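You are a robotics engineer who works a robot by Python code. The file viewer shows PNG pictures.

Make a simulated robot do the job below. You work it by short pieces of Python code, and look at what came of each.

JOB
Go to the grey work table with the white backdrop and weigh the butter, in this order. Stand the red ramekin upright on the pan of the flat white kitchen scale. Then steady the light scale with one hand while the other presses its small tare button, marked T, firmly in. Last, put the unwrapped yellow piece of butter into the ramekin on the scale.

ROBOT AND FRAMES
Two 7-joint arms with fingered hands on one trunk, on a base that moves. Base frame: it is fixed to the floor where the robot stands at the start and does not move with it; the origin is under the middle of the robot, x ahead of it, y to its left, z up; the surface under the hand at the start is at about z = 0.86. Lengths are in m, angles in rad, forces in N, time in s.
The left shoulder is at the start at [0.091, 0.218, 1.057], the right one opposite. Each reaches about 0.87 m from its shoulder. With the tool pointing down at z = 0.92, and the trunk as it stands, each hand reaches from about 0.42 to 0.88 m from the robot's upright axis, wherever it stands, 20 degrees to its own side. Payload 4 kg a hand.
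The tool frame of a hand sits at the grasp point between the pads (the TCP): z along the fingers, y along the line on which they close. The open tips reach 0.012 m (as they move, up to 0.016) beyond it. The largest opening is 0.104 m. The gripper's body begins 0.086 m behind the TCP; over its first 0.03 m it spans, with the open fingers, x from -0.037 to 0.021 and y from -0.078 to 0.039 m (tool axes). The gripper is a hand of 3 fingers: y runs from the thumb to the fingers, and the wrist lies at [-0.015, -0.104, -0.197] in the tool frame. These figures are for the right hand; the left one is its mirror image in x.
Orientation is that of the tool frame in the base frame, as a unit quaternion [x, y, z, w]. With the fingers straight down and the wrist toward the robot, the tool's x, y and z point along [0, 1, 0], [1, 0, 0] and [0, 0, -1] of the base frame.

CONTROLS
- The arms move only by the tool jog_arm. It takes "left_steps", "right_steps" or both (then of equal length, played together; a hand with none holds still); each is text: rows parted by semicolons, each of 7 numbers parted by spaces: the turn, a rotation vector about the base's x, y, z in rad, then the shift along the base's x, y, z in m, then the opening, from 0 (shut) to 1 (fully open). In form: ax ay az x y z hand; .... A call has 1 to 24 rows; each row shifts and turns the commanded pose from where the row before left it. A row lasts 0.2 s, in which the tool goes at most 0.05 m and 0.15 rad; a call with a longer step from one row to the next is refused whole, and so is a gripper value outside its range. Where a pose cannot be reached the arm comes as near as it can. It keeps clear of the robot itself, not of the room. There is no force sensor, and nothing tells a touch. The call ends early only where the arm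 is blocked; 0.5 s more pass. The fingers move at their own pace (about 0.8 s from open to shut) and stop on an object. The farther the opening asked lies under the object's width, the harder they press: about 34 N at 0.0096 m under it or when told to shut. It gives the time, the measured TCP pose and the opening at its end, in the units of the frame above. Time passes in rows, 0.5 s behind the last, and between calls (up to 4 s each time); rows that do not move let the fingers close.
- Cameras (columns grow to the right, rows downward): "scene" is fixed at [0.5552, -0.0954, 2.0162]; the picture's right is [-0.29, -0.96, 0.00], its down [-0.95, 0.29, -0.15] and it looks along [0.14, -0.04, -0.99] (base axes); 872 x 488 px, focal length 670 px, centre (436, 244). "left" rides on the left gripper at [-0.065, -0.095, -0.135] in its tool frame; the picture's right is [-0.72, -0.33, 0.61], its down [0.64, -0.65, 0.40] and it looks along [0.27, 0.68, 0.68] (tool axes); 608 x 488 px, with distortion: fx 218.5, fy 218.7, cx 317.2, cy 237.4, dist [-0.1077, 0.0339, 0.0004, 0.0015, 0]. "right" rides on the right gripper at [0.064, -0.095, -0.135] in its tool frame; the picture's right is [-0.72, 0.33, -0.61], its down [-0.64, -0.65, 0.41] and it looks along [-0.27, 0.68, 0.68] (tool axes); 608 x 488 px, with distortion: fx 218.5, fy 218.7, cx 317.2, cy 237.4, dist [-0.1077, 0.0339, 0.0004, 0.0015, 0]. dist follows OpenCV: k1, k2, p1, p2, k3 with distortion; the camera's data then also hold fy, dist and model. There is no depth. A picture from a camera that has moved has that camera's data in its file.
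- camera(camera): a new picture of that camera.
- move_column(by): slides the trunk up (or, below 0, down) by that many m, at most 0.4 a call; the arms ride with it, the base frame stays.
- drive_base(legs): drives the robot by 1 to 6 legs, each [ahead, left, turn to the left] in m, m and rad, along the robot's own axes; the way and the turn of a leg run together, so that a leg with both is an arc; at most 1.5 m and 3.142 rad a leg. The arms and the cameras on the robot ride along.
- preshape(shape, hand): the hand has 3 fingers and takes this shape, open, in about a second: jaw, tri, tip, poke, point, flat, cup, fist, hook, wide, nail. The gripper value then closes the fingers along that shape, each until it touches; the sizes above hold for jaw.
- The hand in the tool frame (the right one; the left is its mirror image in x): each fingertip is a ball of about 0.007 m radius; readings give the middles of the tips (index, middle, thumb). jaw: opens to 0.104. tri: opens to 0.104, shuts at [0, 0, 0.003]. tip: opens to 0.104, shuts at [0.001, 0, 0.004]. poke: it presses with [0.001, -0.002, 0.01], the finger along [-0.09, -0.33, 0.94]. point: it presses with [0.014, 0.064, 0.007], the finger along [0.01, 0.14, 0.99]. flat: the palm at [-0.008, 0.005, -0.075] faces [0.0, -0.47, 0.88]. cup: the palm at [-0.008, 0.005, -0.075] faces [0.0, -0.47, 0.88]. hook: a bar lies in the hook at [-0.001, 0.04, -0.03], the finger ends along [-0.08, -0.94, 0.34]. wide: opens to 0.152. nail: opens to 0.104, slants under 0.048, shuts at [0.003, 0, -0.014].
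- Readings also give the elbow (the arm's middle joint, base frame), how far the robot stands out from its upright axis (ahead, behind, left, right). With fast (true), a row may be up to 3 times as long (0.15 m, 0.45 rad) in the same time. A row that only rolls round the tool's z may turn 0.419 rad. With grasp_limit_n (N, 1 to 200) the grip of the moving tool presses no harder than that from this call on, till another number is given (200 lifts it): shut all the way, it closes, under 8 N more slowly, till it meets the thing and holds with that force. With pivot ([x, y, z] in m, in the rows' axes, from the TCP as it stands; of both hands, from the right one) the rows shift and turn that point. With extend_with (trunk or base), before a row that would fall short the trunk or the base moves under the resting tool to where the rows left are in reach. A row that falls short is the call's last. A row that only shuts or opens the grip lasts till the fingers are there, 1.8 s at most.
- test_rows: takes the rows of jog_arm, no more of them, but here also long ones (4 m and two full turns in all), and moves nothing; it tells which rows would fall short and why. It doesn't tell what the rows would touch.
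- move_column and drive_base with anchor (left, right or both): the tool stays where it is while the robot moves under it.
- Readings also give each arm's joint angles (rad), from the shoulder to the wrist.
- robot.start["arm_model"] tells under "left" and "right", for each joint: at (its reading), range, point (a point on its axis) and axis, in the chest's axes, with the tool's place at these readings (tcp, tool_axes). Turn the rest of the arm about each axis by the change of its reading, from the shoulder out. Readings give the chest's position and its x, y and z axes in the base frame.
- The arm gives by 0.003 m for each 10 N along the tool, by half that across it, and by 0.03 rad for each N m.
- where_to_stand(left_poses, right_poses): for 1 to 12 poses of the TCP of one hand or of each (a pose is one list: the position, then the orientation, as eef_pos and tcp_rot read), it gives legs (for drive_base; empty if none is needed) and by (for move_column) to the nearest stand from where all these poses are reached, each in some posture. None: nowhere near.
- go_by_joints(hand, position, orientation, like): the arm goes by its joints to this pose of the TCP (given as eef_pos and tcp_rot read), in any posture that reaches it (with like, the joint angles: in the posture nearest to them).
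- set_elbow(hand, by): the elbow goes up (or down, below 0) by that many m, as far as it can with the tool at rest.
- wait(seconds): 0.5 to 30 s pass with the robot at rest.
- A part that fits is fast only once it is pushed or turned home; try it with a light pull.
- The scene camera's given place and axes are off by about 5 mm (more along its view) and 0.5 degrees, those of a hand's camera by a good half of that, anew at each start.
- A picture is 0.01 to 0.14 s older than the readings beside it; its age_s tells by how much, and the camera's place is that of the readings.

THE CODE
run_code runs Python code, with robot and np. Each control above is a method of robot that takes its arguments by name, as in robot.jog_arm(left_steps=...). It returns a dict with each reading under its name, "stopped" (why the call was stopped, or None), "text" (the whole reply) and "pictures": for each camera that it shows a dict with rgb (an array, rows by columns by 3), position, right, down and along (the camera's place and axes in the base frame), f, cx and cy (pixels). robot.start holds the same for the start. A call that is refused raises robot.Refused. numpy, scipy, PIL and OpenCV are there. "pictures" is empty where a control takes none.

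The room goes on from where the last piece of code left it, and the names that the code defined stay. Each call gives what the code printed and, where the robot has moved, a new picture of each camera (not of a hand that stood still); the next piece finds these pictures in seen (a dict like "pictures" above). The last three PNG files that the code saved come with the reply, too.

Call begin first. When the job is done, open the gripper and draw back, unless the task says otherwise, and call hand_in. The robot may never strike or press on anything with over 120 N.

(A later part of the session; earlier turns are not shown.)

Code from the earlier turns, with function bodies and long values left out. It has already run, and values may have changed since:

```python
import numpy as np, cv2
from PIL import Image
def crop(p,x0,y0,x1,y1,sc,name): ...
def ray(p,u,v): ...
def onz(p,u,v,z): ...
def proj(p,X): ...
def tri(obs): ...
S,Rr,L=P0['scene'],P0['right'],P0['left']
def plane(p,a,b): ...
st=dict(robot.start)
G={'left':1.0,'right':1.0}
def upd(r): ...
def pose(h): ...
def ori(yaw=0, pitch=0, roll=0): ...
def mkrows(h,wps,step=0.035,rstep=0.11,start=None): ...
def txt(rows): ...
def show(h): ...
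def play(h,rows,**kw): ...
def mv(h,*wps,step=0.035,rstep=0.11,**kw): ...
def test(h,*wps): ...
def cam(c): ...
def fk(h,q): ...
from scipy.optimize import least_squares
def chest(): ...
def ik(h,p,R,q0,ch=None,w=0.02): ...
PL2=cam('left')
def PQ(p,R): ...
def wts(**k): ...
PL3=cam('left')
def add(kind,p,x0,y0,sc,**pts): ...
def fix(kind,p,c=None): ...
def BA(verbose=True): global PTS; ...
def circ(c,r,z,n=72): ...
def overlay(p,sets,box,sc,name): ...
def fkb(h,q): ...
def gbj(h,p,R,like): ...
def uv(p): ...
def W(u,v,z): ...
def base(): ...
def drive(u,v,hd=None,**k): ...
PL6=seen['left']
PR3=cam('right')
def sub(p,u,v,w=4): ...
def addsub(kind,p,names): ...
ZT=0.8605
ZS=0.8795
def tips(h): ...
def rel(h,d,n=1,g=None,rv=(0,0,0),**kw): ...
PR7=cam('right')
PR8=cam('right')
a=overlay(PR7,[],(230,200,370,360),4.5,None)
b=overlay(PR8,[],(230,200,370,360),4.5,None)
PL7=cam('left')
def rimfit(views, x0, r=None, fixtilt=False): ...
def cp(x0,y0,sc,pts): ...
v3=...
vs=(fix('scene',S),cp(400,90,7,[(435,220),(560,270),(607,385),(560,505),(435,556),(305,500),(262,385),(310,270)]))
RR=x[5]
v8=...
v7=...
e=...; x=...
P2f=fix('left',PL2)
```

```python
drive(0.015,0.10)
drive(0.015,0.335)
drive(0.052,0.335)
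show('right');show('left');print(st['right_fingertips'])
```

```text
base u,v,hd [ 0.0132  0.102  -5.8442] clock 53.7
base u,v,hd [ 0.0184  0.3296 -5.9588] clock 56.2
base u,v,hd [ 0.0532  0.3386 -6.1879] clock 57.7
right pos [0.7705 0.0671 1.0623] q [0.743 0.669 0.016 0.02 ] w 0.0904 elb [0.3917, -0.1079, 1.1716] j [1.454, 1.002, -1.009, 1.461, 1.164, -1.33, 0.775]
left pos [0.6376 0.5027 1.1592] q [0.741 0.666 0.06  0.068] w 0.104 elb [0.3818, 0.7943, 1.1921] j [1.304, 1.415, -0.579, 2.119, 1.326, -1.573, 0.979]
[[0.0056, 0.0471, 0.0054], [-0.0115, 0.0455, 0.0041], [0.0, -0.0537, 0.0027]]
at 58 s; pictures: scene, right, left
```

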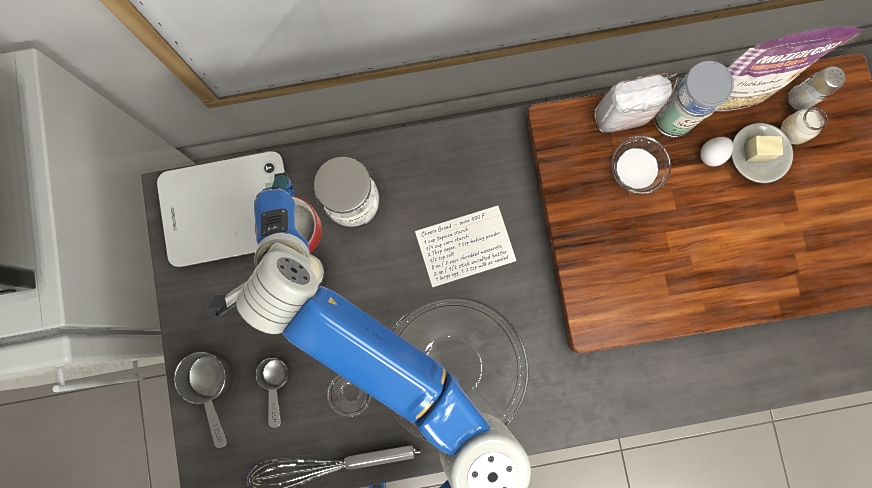

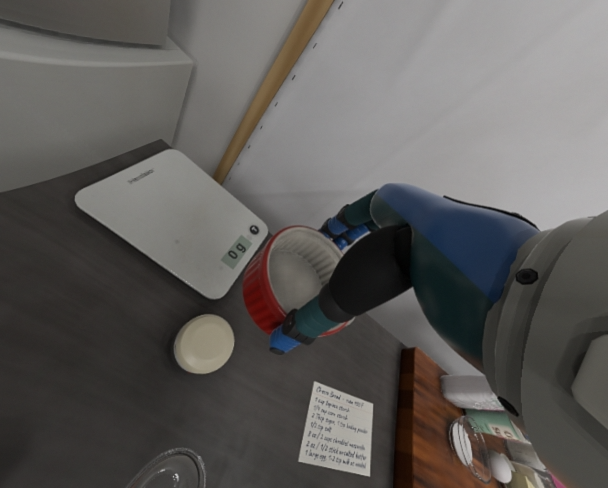

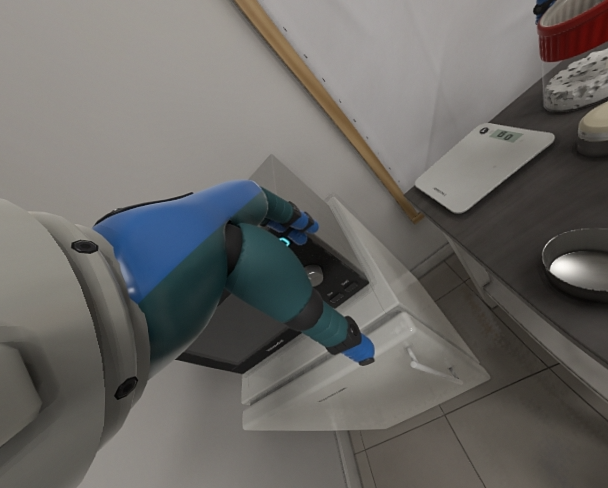

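```python
PR9=seen['right'];PL8=seen['left']
for k,p in (('right',PR9),('left',PL8)):
    print(k,{n:np.round(proj(fix(k,p),PTS[n])[0],1) for n in ('T','P1','P2','tc')})
addsub('right',PR9,['P1','P2','P3','P4'])
Sf=fix('scene',S)
SC=np.array([uv(onz(Sf,140+X/4,110+Y/4,ZS)) for X,Y in [(130,238),(490,172),(572,210),(618,480),(580,546),(180,625),(108,585),(70,310)]]);print(SC);print('T',uv(PTS['T']),[uv(PTS[n]) for n in 'abcd'])
RP=ori(8,3)
tg=W(0.846,0.295,0)
print(ik('right',[tg[0],tg[1],0.917],RP,np.array(st['right_joint angles'])))
test('right',([tg[0]-0.03,tg[1],1.04],RP),([tg[0],tg[1],0.95],RP),([tg[0],tg[1],0.912],RP))
```

```text
right {'T': array([254.4, 230.5]), 'P1': array([314.2, 380.9]), 'P2': array([372.8, 403.5]), 'tc': array([161.6, 140.6])}
left {'T': array([484.8, 129.5]), 'P1': array([884.2, -46.6]), 'P2': array([1826.9, -636.3]), 'tc': array([404.3, 194. ])}
P1 (np.float64(314.2), np.float64(380.9)) [314.3 381.1]
P2 (np.float64(372.8), np.float64(403.5)) [373.2 403.9]
P3 (np.float64(369.7), np.float64(476.2)) [370.  476.6]
P4 (np.float64(298.0), np.float64(461.6)) [298.2 461.5]
[[0.9325 0.3664 0.8795]
 [0.9335 0.2083 0.8795]
 [0.9102 0.1756 0.8795]
 [0.789  0.1738 0.8795]
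 [0.7636 0.1941 0.8795]
 [0.7607 0.3666 0.8795]
 [0.7833 0.3946 0.8795]
 [0.9054 0.3959 0.8795]]
T [0.9048 0.2008 0.8802] [array([0.8794, 0.2113, 0.879 ]), array([0.8788, 0.1889, 0.88  ]), array([0.8199, 0.1882, 0.8799]), array([0.82  , 0.2105, 0.8787])]
(array([ 1.4197,  0.4495, -1.104 ,  0.8063,  1.1191, -0.9595,  0.4487]), 0.0, 0.0, array([[0.1398, 0.1713, 1.1124],
       [0.1534, 0.1048, 1.1295],
       [0.2448, 0.0771, 1.1202],
       [0.4672, 0.0409, 1.1026],
       [0.5713, 0.0645, 1.1011],
       [0.7618, 0.1692, 1.1086],
       [0.7968, 0.1743, 1.0664]]))
every row is in reach
right fingertips at the last pose, as now bent (base frame): [[0.92, 0.209, 0.91], [0.92, 0.192, 0.911], [0.821, 0.189, 0.906]]
at 58 s; pictures: scene
```

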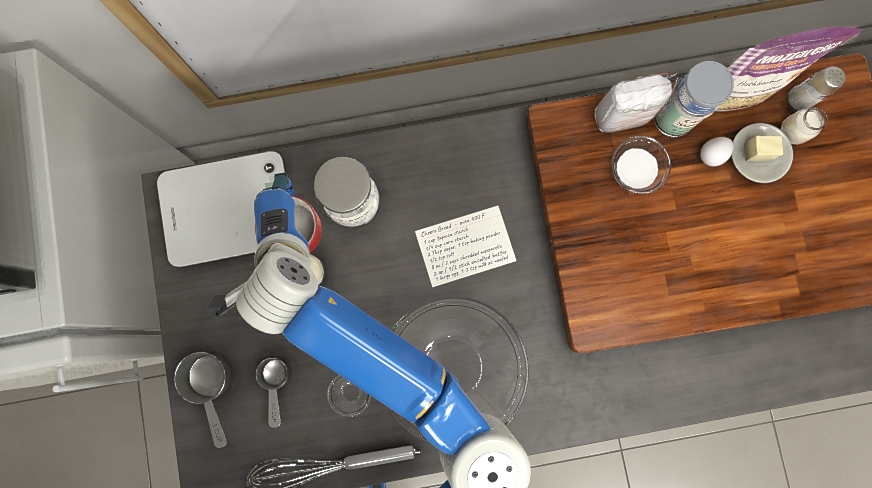

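```python
tg=W(0.848,0.297,0)
r=mv('right',([tg[0]-0.03,tg[1],1.04],RP),step=0.02,rstep=0.05)
r=mv('right',([tg[0],tg[1],0.98],RP),([tg[0],tg[1],0.938],RP),step=0.012)
print(st['right_fingertips'])
RLv=ori(-30,25)
print(ik('left',W(0.66,0.50,0.98),RLv,np.array(st['left_joint angles'])))
test('left',(W(0.66,0.50,0.98),RLv))
r=mv('left',(W(0.66,0.50,0.98),RLv),step=0.025)
PL9=cam('left');PR10=cam('right')
crop(PL9,330,90,608,330,4,'a.png');crop(PR10,230,200,370,360,7,'b.png')
```

```text
right pos [0.8462 0.1979 1.0403] q [0.656 0.754 0.021 0.018] w 0.0904 elb [0.4614, 0.0112, 1.159] j [1.55, 0.581, -1.023, 1.004, 1.159, -1.19, 0.504]
right pos [0.8751 0.2022 0.9374] q [0.656 0.754 0.02  0.016] w 0.0904 elb [0.4634, 0.037, 1.112] j [1.443, 0.45, -1.07, 0.817, 1.107, -1.005, 0.449]
[[0.0056, 0.0471, 0.0054], [-0.0115, 0.0455, 0.0041], [0.0, -0.0537, 0.0027]]
(array([ 0.8317,  1.2313, -0.7245,  2.1029,  0.7824, -0.829 ,  0.8014]), 0.0, 0.0, array([[0.1726, 0.4767, 1.1132],
       [0.1949, 0.5427, 1.1195],
       [0.2459, 0.6228, 1.1052],
       [0.3903, 0.7938, 1.0741],
       [0.4641, 0.7175, 1.0852],
       [0.5643, 0.5267, 1.1147],
       [0.6064, 0.5023, 1.0888]]))
every row is in reach
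left fingertips at the last pose, as now bent (base frame): [[0.756, 0.392, 1.002], [0.765, 0.406, 1.001], [0.667, 0.45, 0.953]]
left pos [0.7135 0.4251 0.9804] q [0.845 0.49  0.106 0.188] w 0.104 elb [0.3884, 0.7942, 1.0766] j [0.827, 1.234, -0.712, 2.108, 0.787, -0.833, 0.803]
at 65 s; pictures: scene, right, left, a.png, b.png
```

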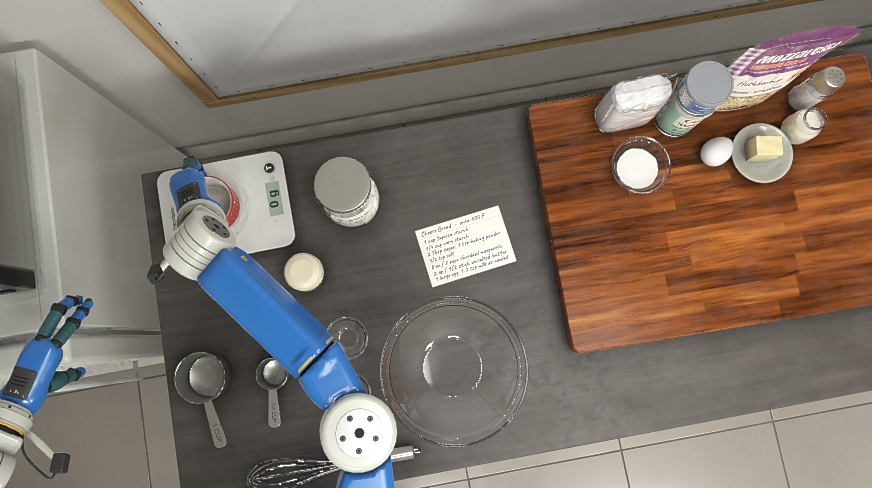

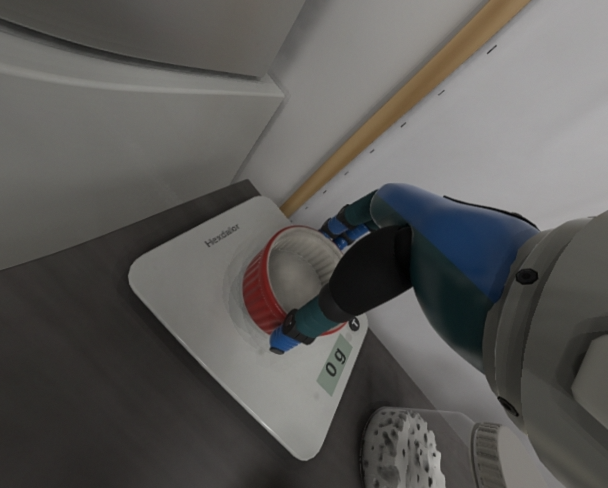

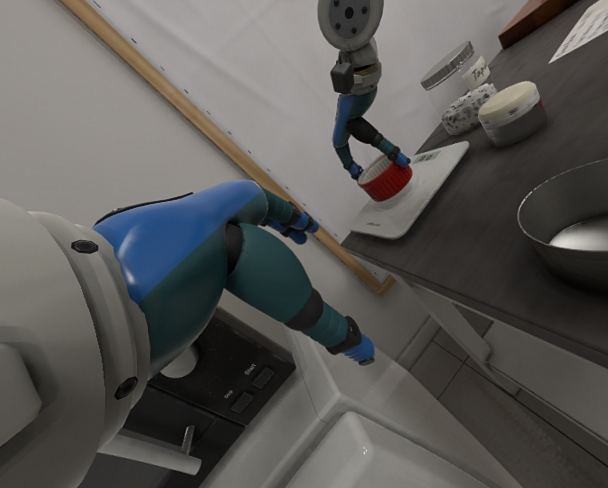

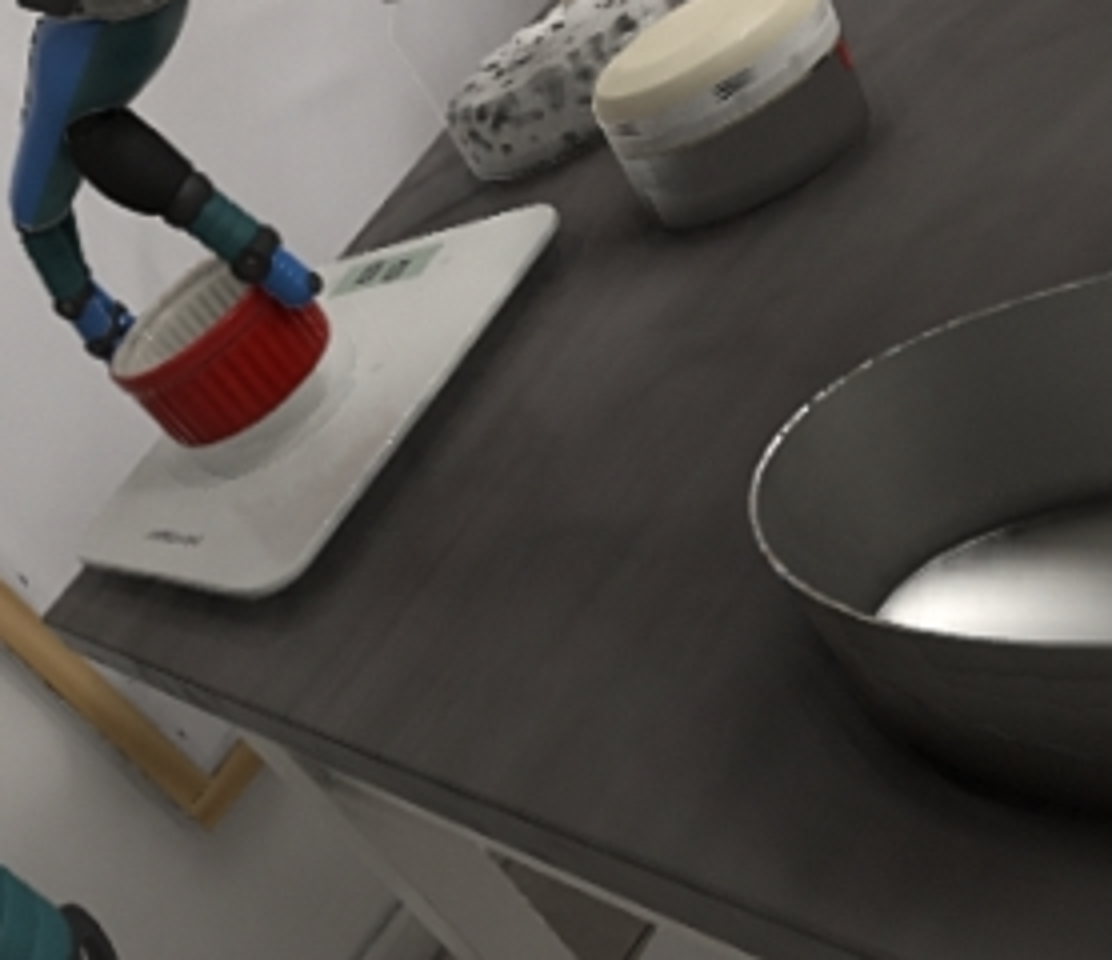

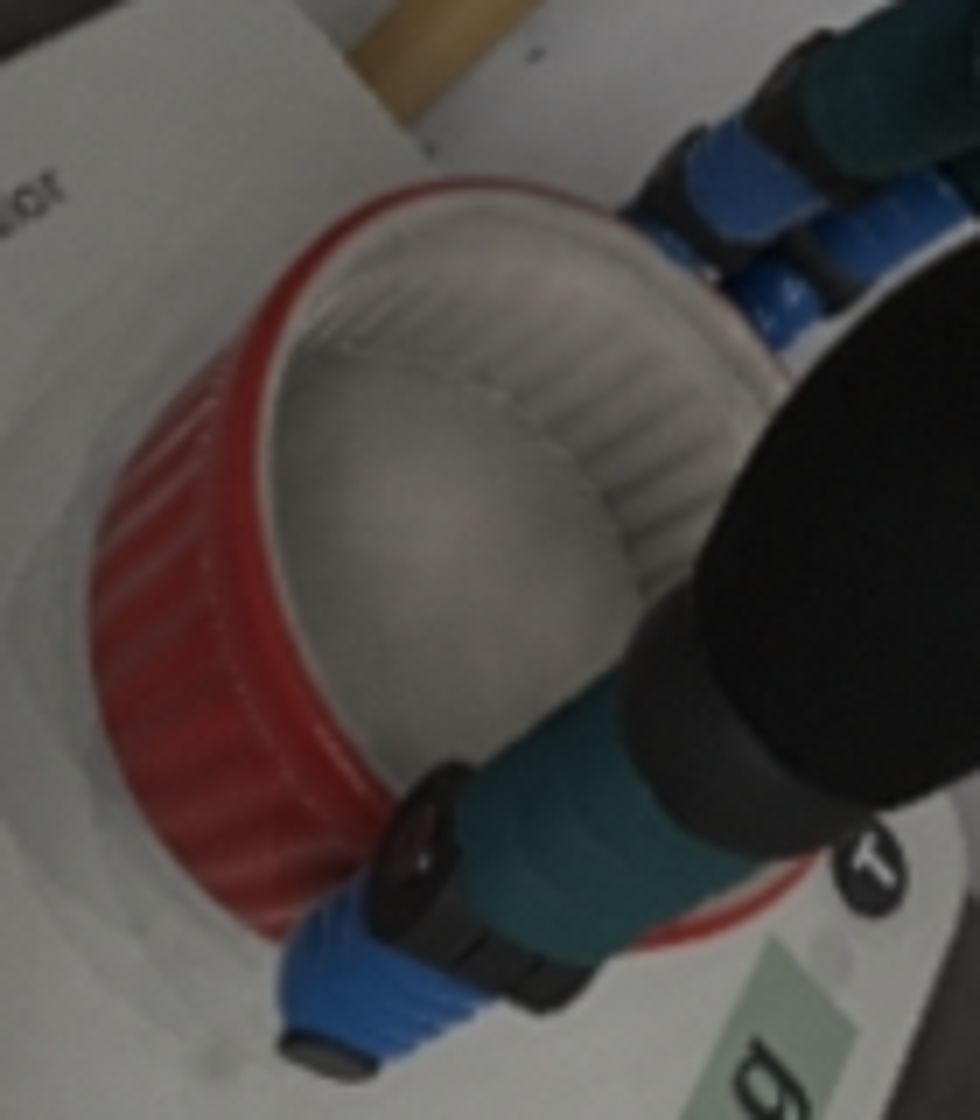

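```python
ims=[]
rel('right',[0,0,-0.016],n=4)
for i in range(3):
    p=cam('right');ims.append(overlay(p,[],(230,200,380,410),2.7,None))
    if i<2: rel('right',[0,0,-0.0025])
Image.fromarray(np.hstack(ims)).save('a.png')
crop(cam('left'),340,130,480,250,6,'b.png')
```

```text
right pos [0.876  0.2026 0.9217] q [0.656 0.754 0.019 0.017] w 0.0904 elb [0.4666, 0.0382, 1.1055] j [1.421, 0.44, -1.075, 0.812, 1.091, -0.983, 0.454]
right pos [0.8761 0.2035 0.9186] q [0.656 0.754 0.02  0.016] w 0.0904 elb [0.4677, 0.0415, 1.101] j [1.417, 0.438, -1.075, 0.81, 1.089, -0.979, 0.454]
right pos [0.8758 0.2053 0.9175] q [0.656 0.754 0.02  0.016] w 0.0903 elb [0.4689, 0.0357, 1.1044] j [1.415, 0.433, -1.073, 0.805, 1.087, -0.976, 0.452]
at 68 s; pictures: scene, right, a.png, b.png
```

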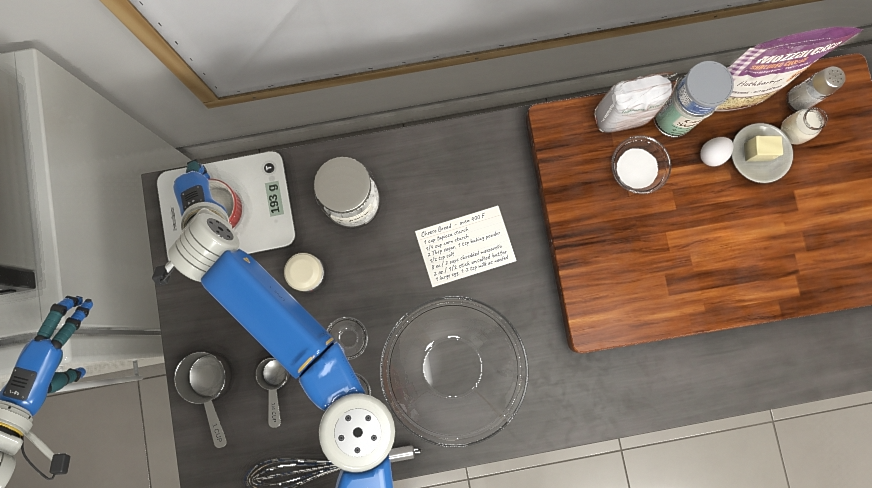

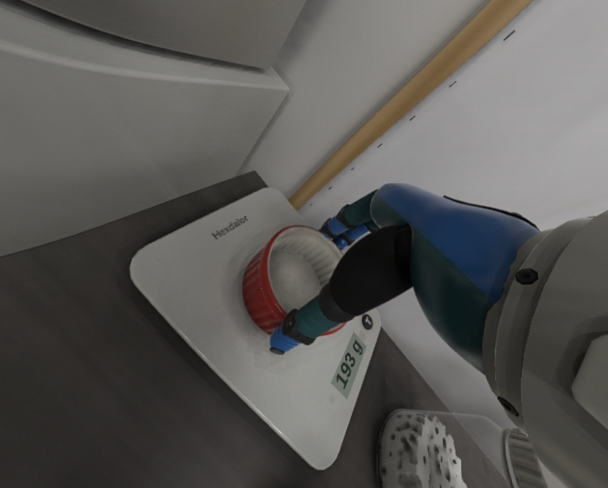

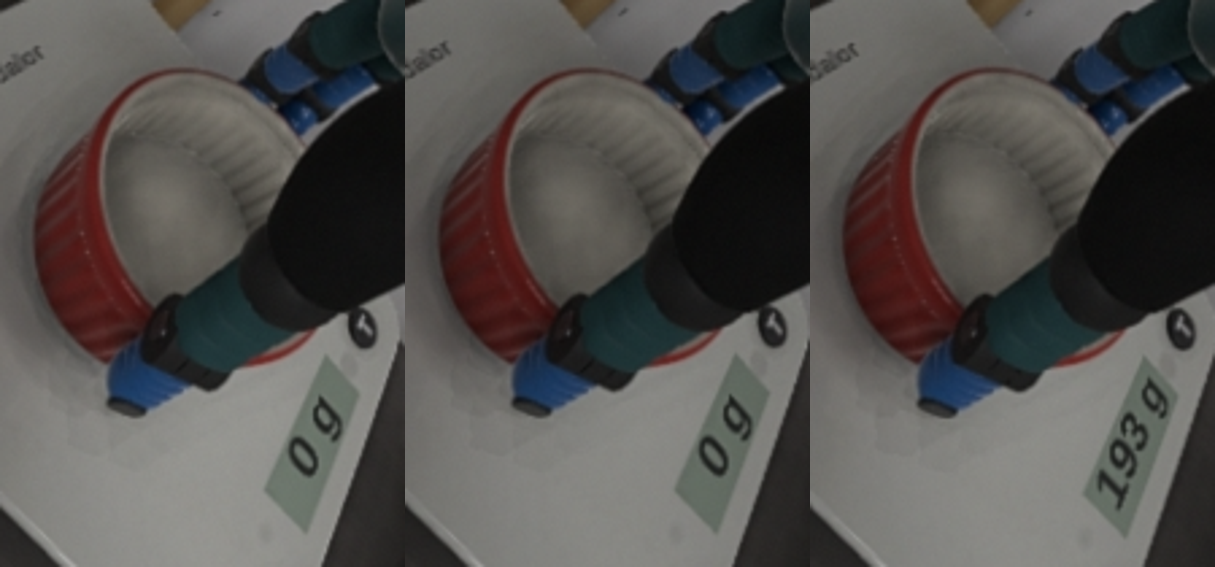

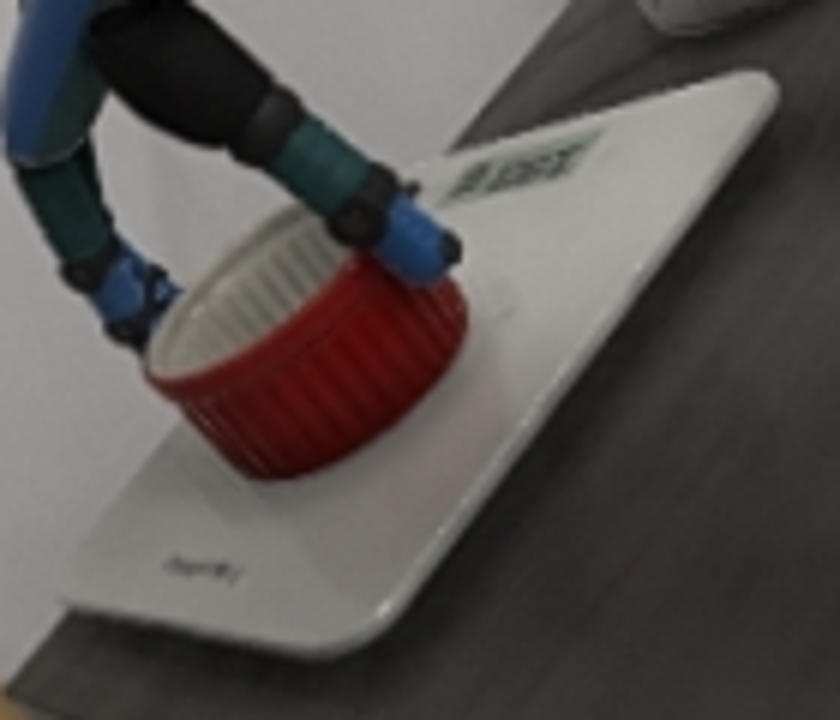

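```python
rel('right',[0,0,0],g=0.68)
rel('right',[0,0,0],g=0.85)
print(st['right_fingertips'])
rel('right',[0,0,0.07],n=6)
r=mv('right',(W(0.80,0.25,1.03),RP),step=0.02)
PR11=cam('right');PL10=cam('left')
crop(PR11,120,130,400,400,3.5,'a.png');crop(cam('scene'),140,130,320,290,5,'b.png')
```

```text
right pos [0.8761 0.2049 0.9169] q [0.656 0.754 0.02  0.016] w 0.1032 elb [0.4676, 0.0443, 1.0989] j [1.415, 0.431, -1.075, 0.799, 1.087, -0.974, 0.45]
right pos [0.8761 0.2049 0.917 ] q [0.656 0.754 0.02  0.016] w 0.1226 elb [0.4676, 0.0443, 1.0989] j [1.417, 0.431, -1.075, 0.799, 1.087, -0.974, 0.45]
[[0.0061, 0.0711, -0.0034], [-0.0112, 0.0717, -0.0033], [0.0003, -0.0717, -0.0047]]
right pos [0.8752 0.2029 0.9868] q [0.656 0.754 0.02  0.016] w 0.1226 elb [0.4708, 0.0429, 1.1365] j [1.506, 0.456, -1.019, 0.794, 1.124, -1.082, 0.41]
right pos [0.824  0.1614 1.0306] q [0.656 0.754 0.02  0.016] w 0.1226 elb [0.445, -0.0342, 1.1515] j [1.457, 0.712, -0.997, 1.192, 1.148, -1.203, 0.538]
at 82 s; pictures: scene, right, a.png, b.png
```

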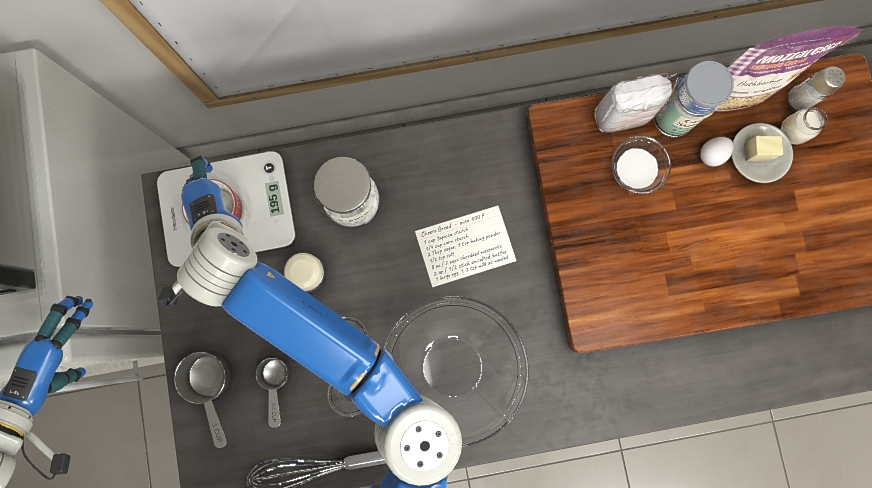

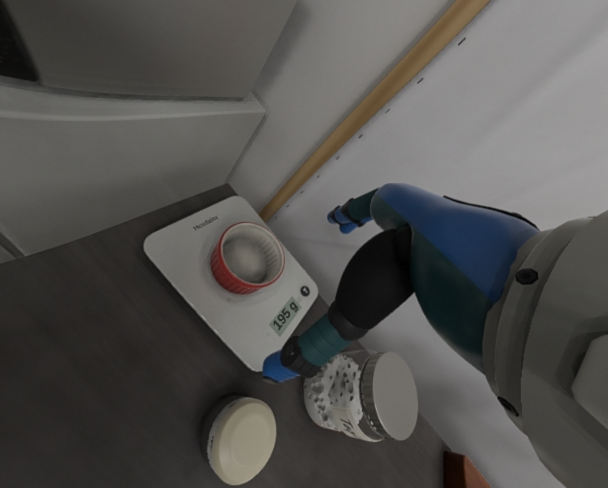

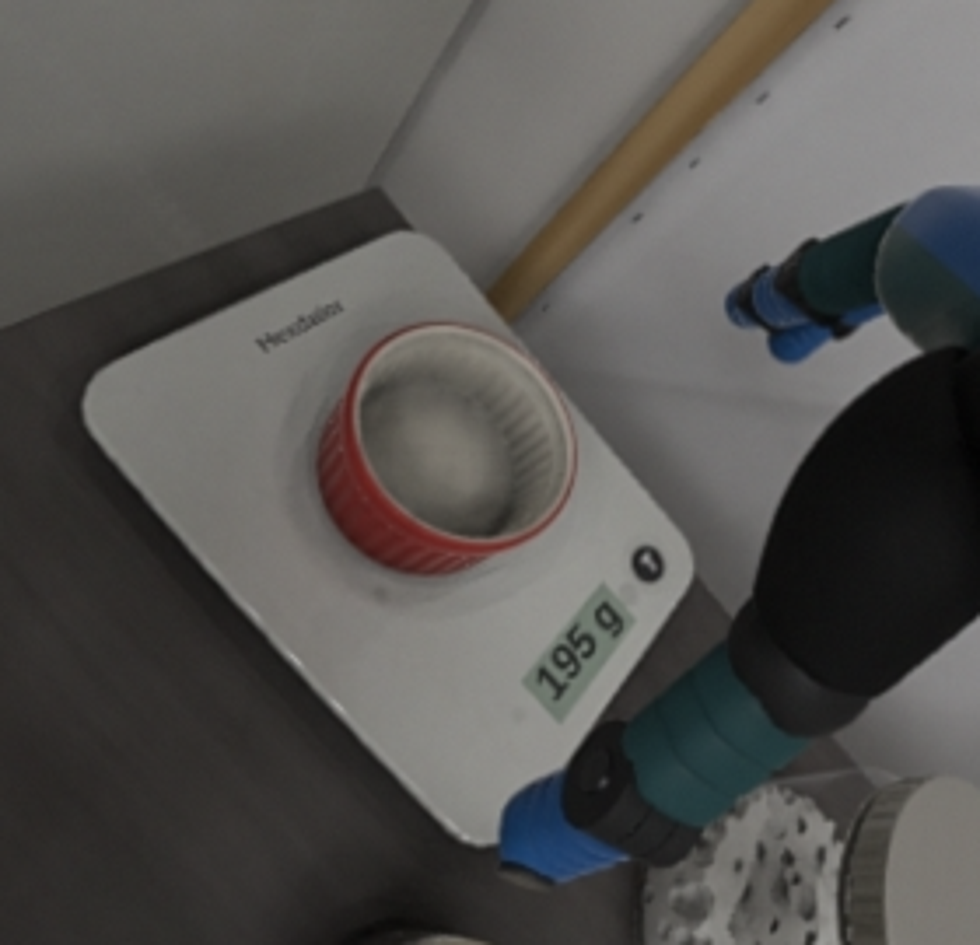

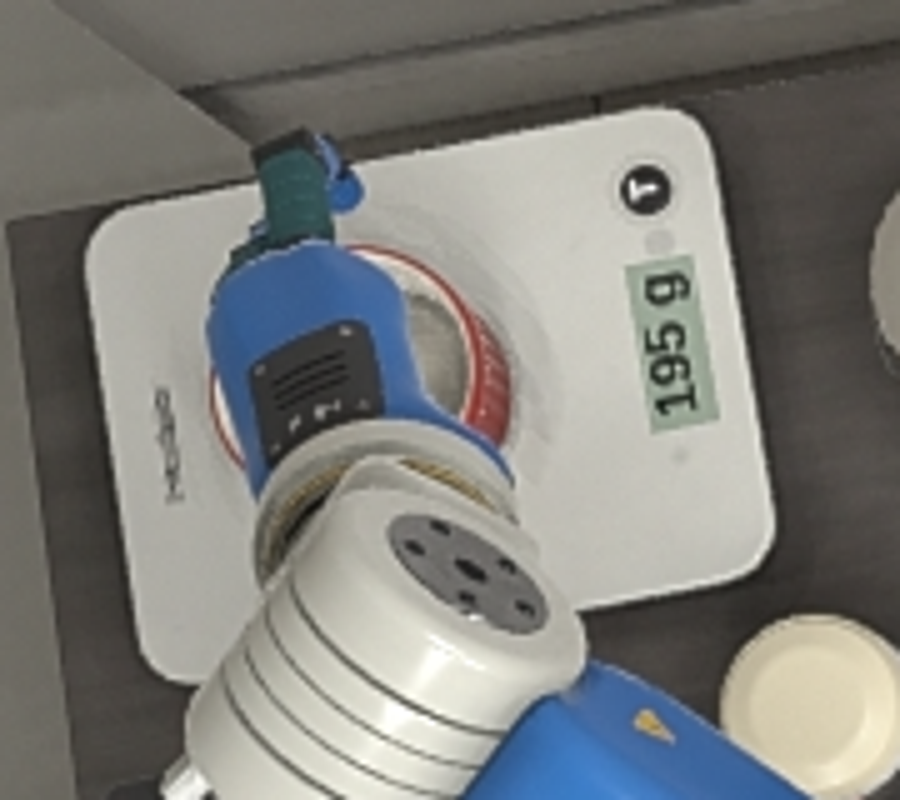

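```python
v11=(fix('right',PR11),cp(120,130,3.5,[(440,328),(510,350),(560,410),(572,465),(552,515),(485,540),(420,518),(368,455),(356,400),(385,348)]))
x,e=rimfit([v11],[0.875,0.2,0.924,0,0,0.042],r=RR,fixtilt=True);print(x,e,uv(x[:3]));RAM2=x[:3].copy()
r=upd(robot.preshape(shape='poke',hand='right'));print(st['right_fingertips'],st['right_grip_width']);show('right')
G['right']=1.0
r=mv('left',(None,None,0.0),grasp_limit_n=10);print(st['left_fingertips'])
RT=ori(0,17);TP=np.array([0.001,-0.002,0.01])
def tcp_for(pt,R,off=TP): return np.array(pt)-R.apply(off)
pT=tcp_for(PTS['T'],RT);print(pT,RT.apply([-0.09,-0.33,0.94]))
print('tips at T',[uv(t) for t in RT.apply(np.array(st['right_fingertips']))+pT],'cam',uv(pT+RT.apply([0.064,-0.095,-0.135])))
print(ik('right',pT,RT,np.array(st['right_joint angles'])))
RS=ori(-60,3);pS=W(0.790,0.361,ZS+0.011)
print(ik('left',pS,RS,np.array(st['left_joint angles'])),'cam',uv(pS+RS.apply([-0.065,-0.095,-0.135])))
```

```text
[0.8778 0.203  0.9208 0.     0.     0.0423] 0.5848892833367285 [0.8502 0.2981 0.9208]
[[0.002, 0.0046, 0.005], [-0.0091, -0.0035, -0.0445], [0.0131, 0.0016, -0.0391]] 0.0002
right pos [0.8239 0.1613 1.0308] q [0.656 0.755 0.021 0.016] w 0.0002 elb [0.4433, -0.0376, 1.1492] j [1.457, 0.712, -0.997, 1.192, 1.148, -1.203, 0.538]
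left pos [0.7123 0.4231 0.9801] q [0.845 0.49  0.107 0.188] w 0.0001 elb [0.3881, 0.7921, 1.0757] j [0.819, 1.229, -0.716, 2.105, 0.775, -0.827, 0.805]
[[-0.006, 0.003, 0.0039], [0.0104, 0.0017, 0.0032], [-0.0005, -0.0049, 0.0018]]
[0.9203 0.0993 0.8904] [-0.0408 -0.09   -0.9954]
tips at T [array([0.9044, 0.2014, 0.888 ]), array([0.8876, 0.1896, 0.9338]), array([0.8885, 0.2038, 0.9285])] cam [0.7673 0.249  0.9917]
(array([ 1.2826,  0.5265, -1.0772,  0.764 ,  0.8748, -0.655 ,  0.588 ]), 0.0, 0.0, array([[0.1398, 0.1696, 1.1188],
       [0.1526, 0.1023, 1.133 ],
       [0.2388, 0.0646, 1.1141],
       [0.4526, 0.0035, 1.0734],
       [0.5583, 0.0105, 1.0608],
       [0.7628, 0.084 , 1.0485],
       [0.8073, 0.0841, 1.0161]]))
(array([ 1.2158,  0.4015, -0.72  ,  0.8642,  1.3029, -1.0871, -0.4621]), 0.0001, 0.001, array([[0.1722, 0.4779, 1.1184],
       [0.1984, 0.5415, 1.1311],
       [0.2894, 0.5511, 1.1023],
       [0.509 , 0.5478, 1.0487],
       [0.6074, 0.5066, 1.0486],
       [0.7804, 0.379 , 1.082 ],
       [0.7981, 0.3483, 1.0399]])) cam [0.6773 0.4047 1.0203]
at 90 s; pictures: scene, right, left
```

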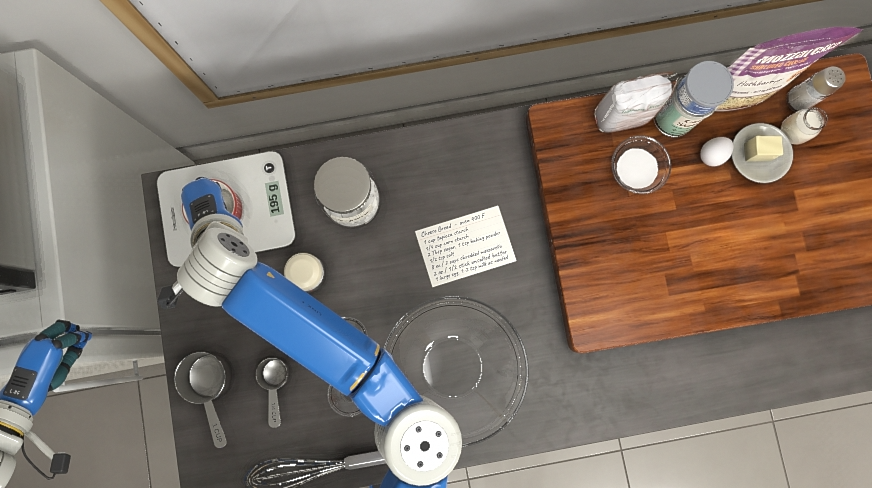

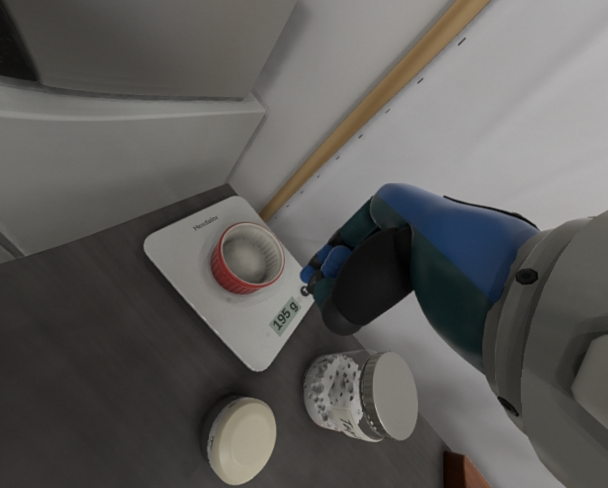

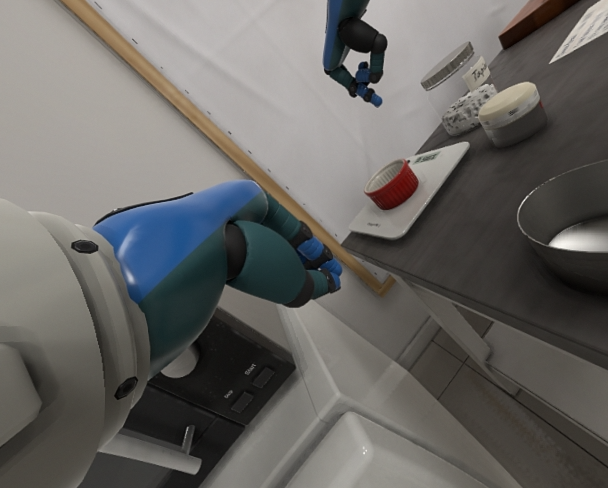

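```python
vs=(fix('scene',S),np.array([(381,370),(454,296),(527,370),(454,444),(402,318),(506,318),(506,422),(402,422)],float))
vr=(fix('right',Rr),np.array([(198,280),(165,222),(100,203),(30,213),(170,335),(100,380),(20,397)],float))
vl=(fix('left',L),np.array([(506,262),(520,222),(560,190),(530,318),(570,350)],float))
x,e=rimfit([vs,vr,vl],[0.52,-0.07,0.96,0,0,0.11],fixtilt=True);print(x,e,uv(x[:3]))
ims=[]
for g in (0.0,1.0):
    rel('right',[0,0,0],g=g);rel('right',[0,0,0],g=g);print(g,st['right_fingertips'])
    ims.append(overlay(fix('right',cam('right')),[(tips('right'),(255,255,0))],(270,200,390,340),5,None))
Image.fromarray(np.hstack(ims)).save('a.png')
crop(cam('left'),310,0,410,120,8,'b.png')
```

```text
[ 0.5042 -0.1056  0.9568 -0.      0.      0.1142] 1.2763837779025067 [ 0.5127 -0.0496  0.9568]
right pos [0.824  0.1613 1.0308] q [0.656 0.754 0.019 0.016] w 0.0002 elb [0.4477, -0.0331, 1.1502] j [1.457, 0.712, -0.997, 1.192, 1.148, -1.203, 0.538]
right pos [0.824  0.1613 1.0307] q [0.656 0.754 0.019 0.016] w 0.0002 elb [0.4477, -0.0331, 1.1502] j [1.457, 0.712, -0.997, 1.192, 1.148, -1.203, 0.538]
0.0 [[0.0017, 0.0, 0.0025], [-0.0082, -0.0038, -0.0466], [0.0058, -0.003, -0.0408]]
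right pos [0.824  0.1613 1.0307] q [0.656 0.754 0.019 0.016] w 0.0002 elb [0.4477, -0.0331, 1.1502] j [1.457, 0.712, -0.997, 1.192, 1.148, -1.203, 0.538]
right pos [0.824  0.1613 1.0308] q [0.656 0.754 0.019 0.016] w 0.0002 elb [0.4477, -0.0331, 1.1502] j [1.457, 0.712, -0.997, 1.192, 1.148, -1.203, 0.538]
1.0 [[0.0017, 0.0, 0.0025], [-0.0082, -0.0038, -0.0466], [0.0058, -0.003, -0.0408]]
at 97 s; pictures: scene, a.png, b.png
```

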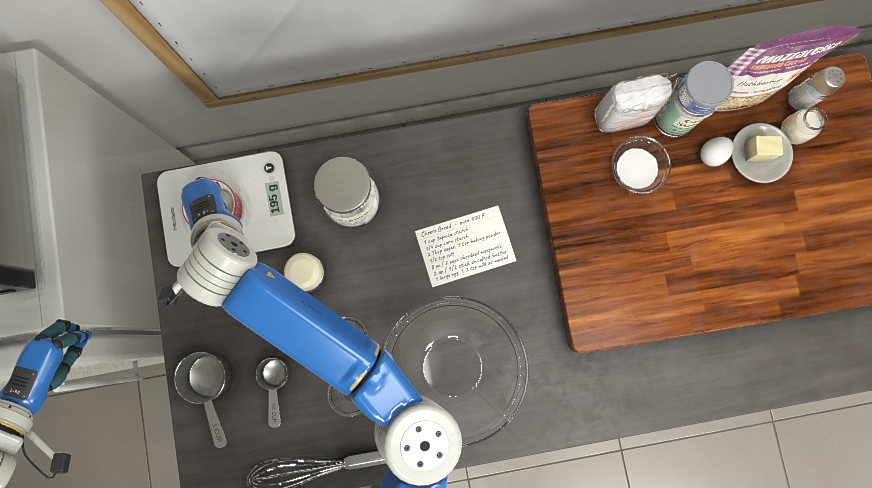

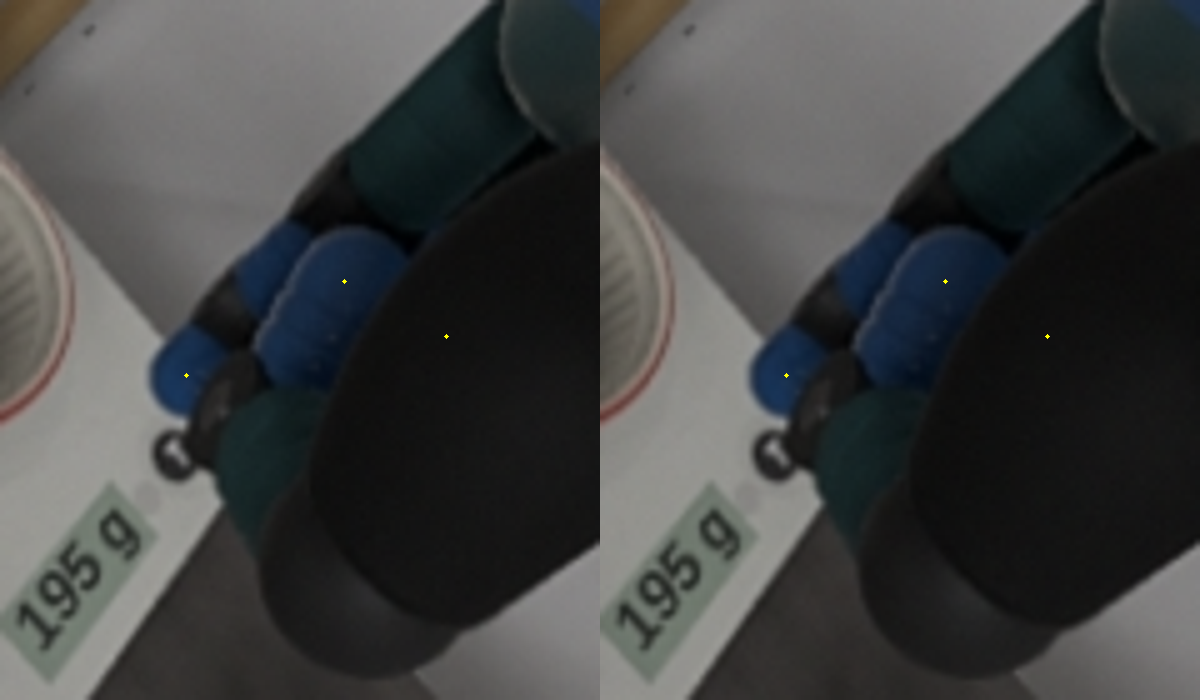

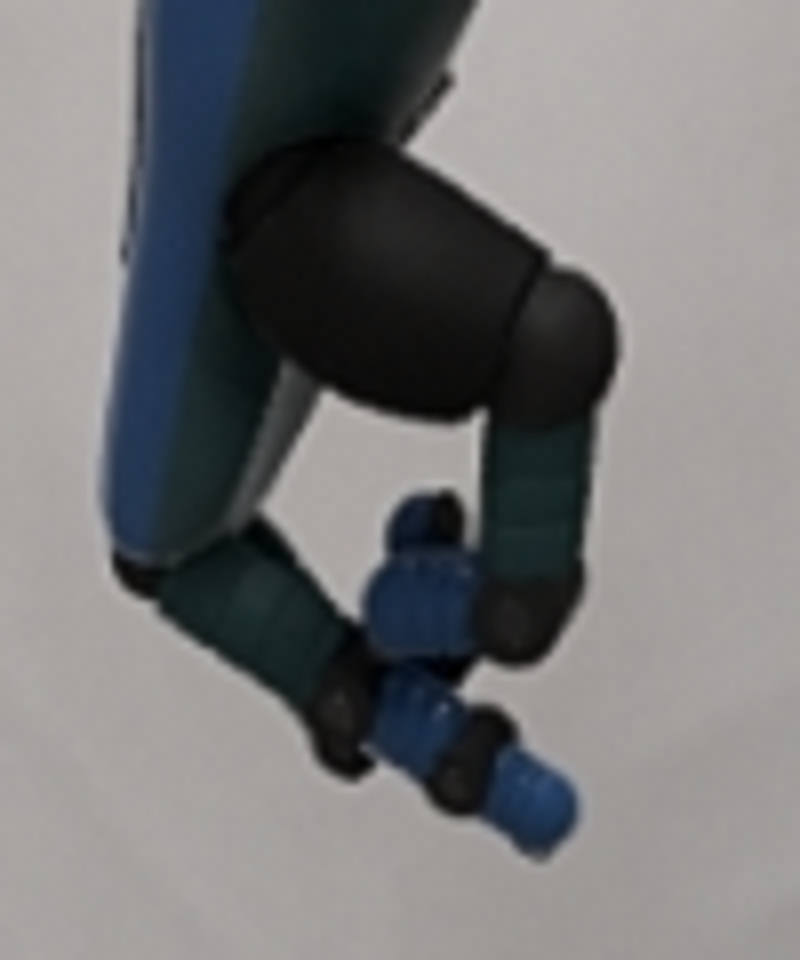

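```python
TP=np.array([0.0017,0.0,0.0025])
Tb=PTS['T'].copy()
hov=tcp_for(Tb+[0,0,0.007+0.03],RT,TP)
test('right',(hov+[-0.02,0.02,0.09],RT),(hov,RT),(hov-[0,0,0.04],RT))
r=mv('right',(hov+[-0.02,0.02,0.09],RT),(hov,RT),step=0.02,rstep=0.08)
PR12=cam('right')
RS=ori(-60,2);pS=W(0.791,0.362,ZS+0.011)
test('left',(pS+[-0.02,0.03,0.08],RS),(pS+[0,0,0.03],RS),(pS-[0,0,0.005],RS))
r=mv('left',(pS+[-0.02,0.03,0.08],RS),(pS+[0,0,0.03],RS),step=0.02,rstep=0.08)
print(st['left_fingertips'],[uv(t) for t in tips('left')])
PR13=cam('right');PL11=cam('left')
overlay(fix('right',PR13),[(tips('right')[:1],(255,255,0)),(Tb,(0,255,0))],(30,100,400,400),3,'a.png')
overlay(fix('left',PL11),[(tips('left'),(255,255,0)),(Tb,(0,255,0))],(250,60,530,380),3.3,'b.png');None
```

```text
every row is in reach
right fingertips at the last pose, as now bent (base frame): [[0.921, 0.1, 0.876], [0.902, 0.09, 0.922], [0.905, 0.104, 0.917]]
right pos [0.9197 0.0977 0.9174] q [0.698 0.701 0.105 0.103] w 0.0002 elb [0.4507, -0.01, 1.0821] j [1.293, 0.562, -1.019, 0.836, 0.86, -0.73, 0.576]
every row is in reach
left fingertips at the last pose, as now bent (base frame): [[0.822, 0.267, 0.881], [0.836, 0.278, 0.882], [0.824, 0.278, 0.882]]
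left pos [0.8265 0.2726 0.9192] q [0.966 0.258 0.007 0.017] w 0.0001 elb [0.5168, 0.5611, 1.0857] j [1.342, 0.506, -0.944, 0.902, 1.522, -1.051, -0.403]
[[-0.006, 0.003, 0.0039], [0.0104, 0.0017, 0.0032], [0.0012, -0.0045, 0.0014]] [array([0.7886, 0.3556, 0.9154]), array([0.8011, 0.3663, 0.9161]), array([0.7899, 0.3659, 0.9176])]
at 103 s; pictures: scene, right, left, a.png, b.png
```

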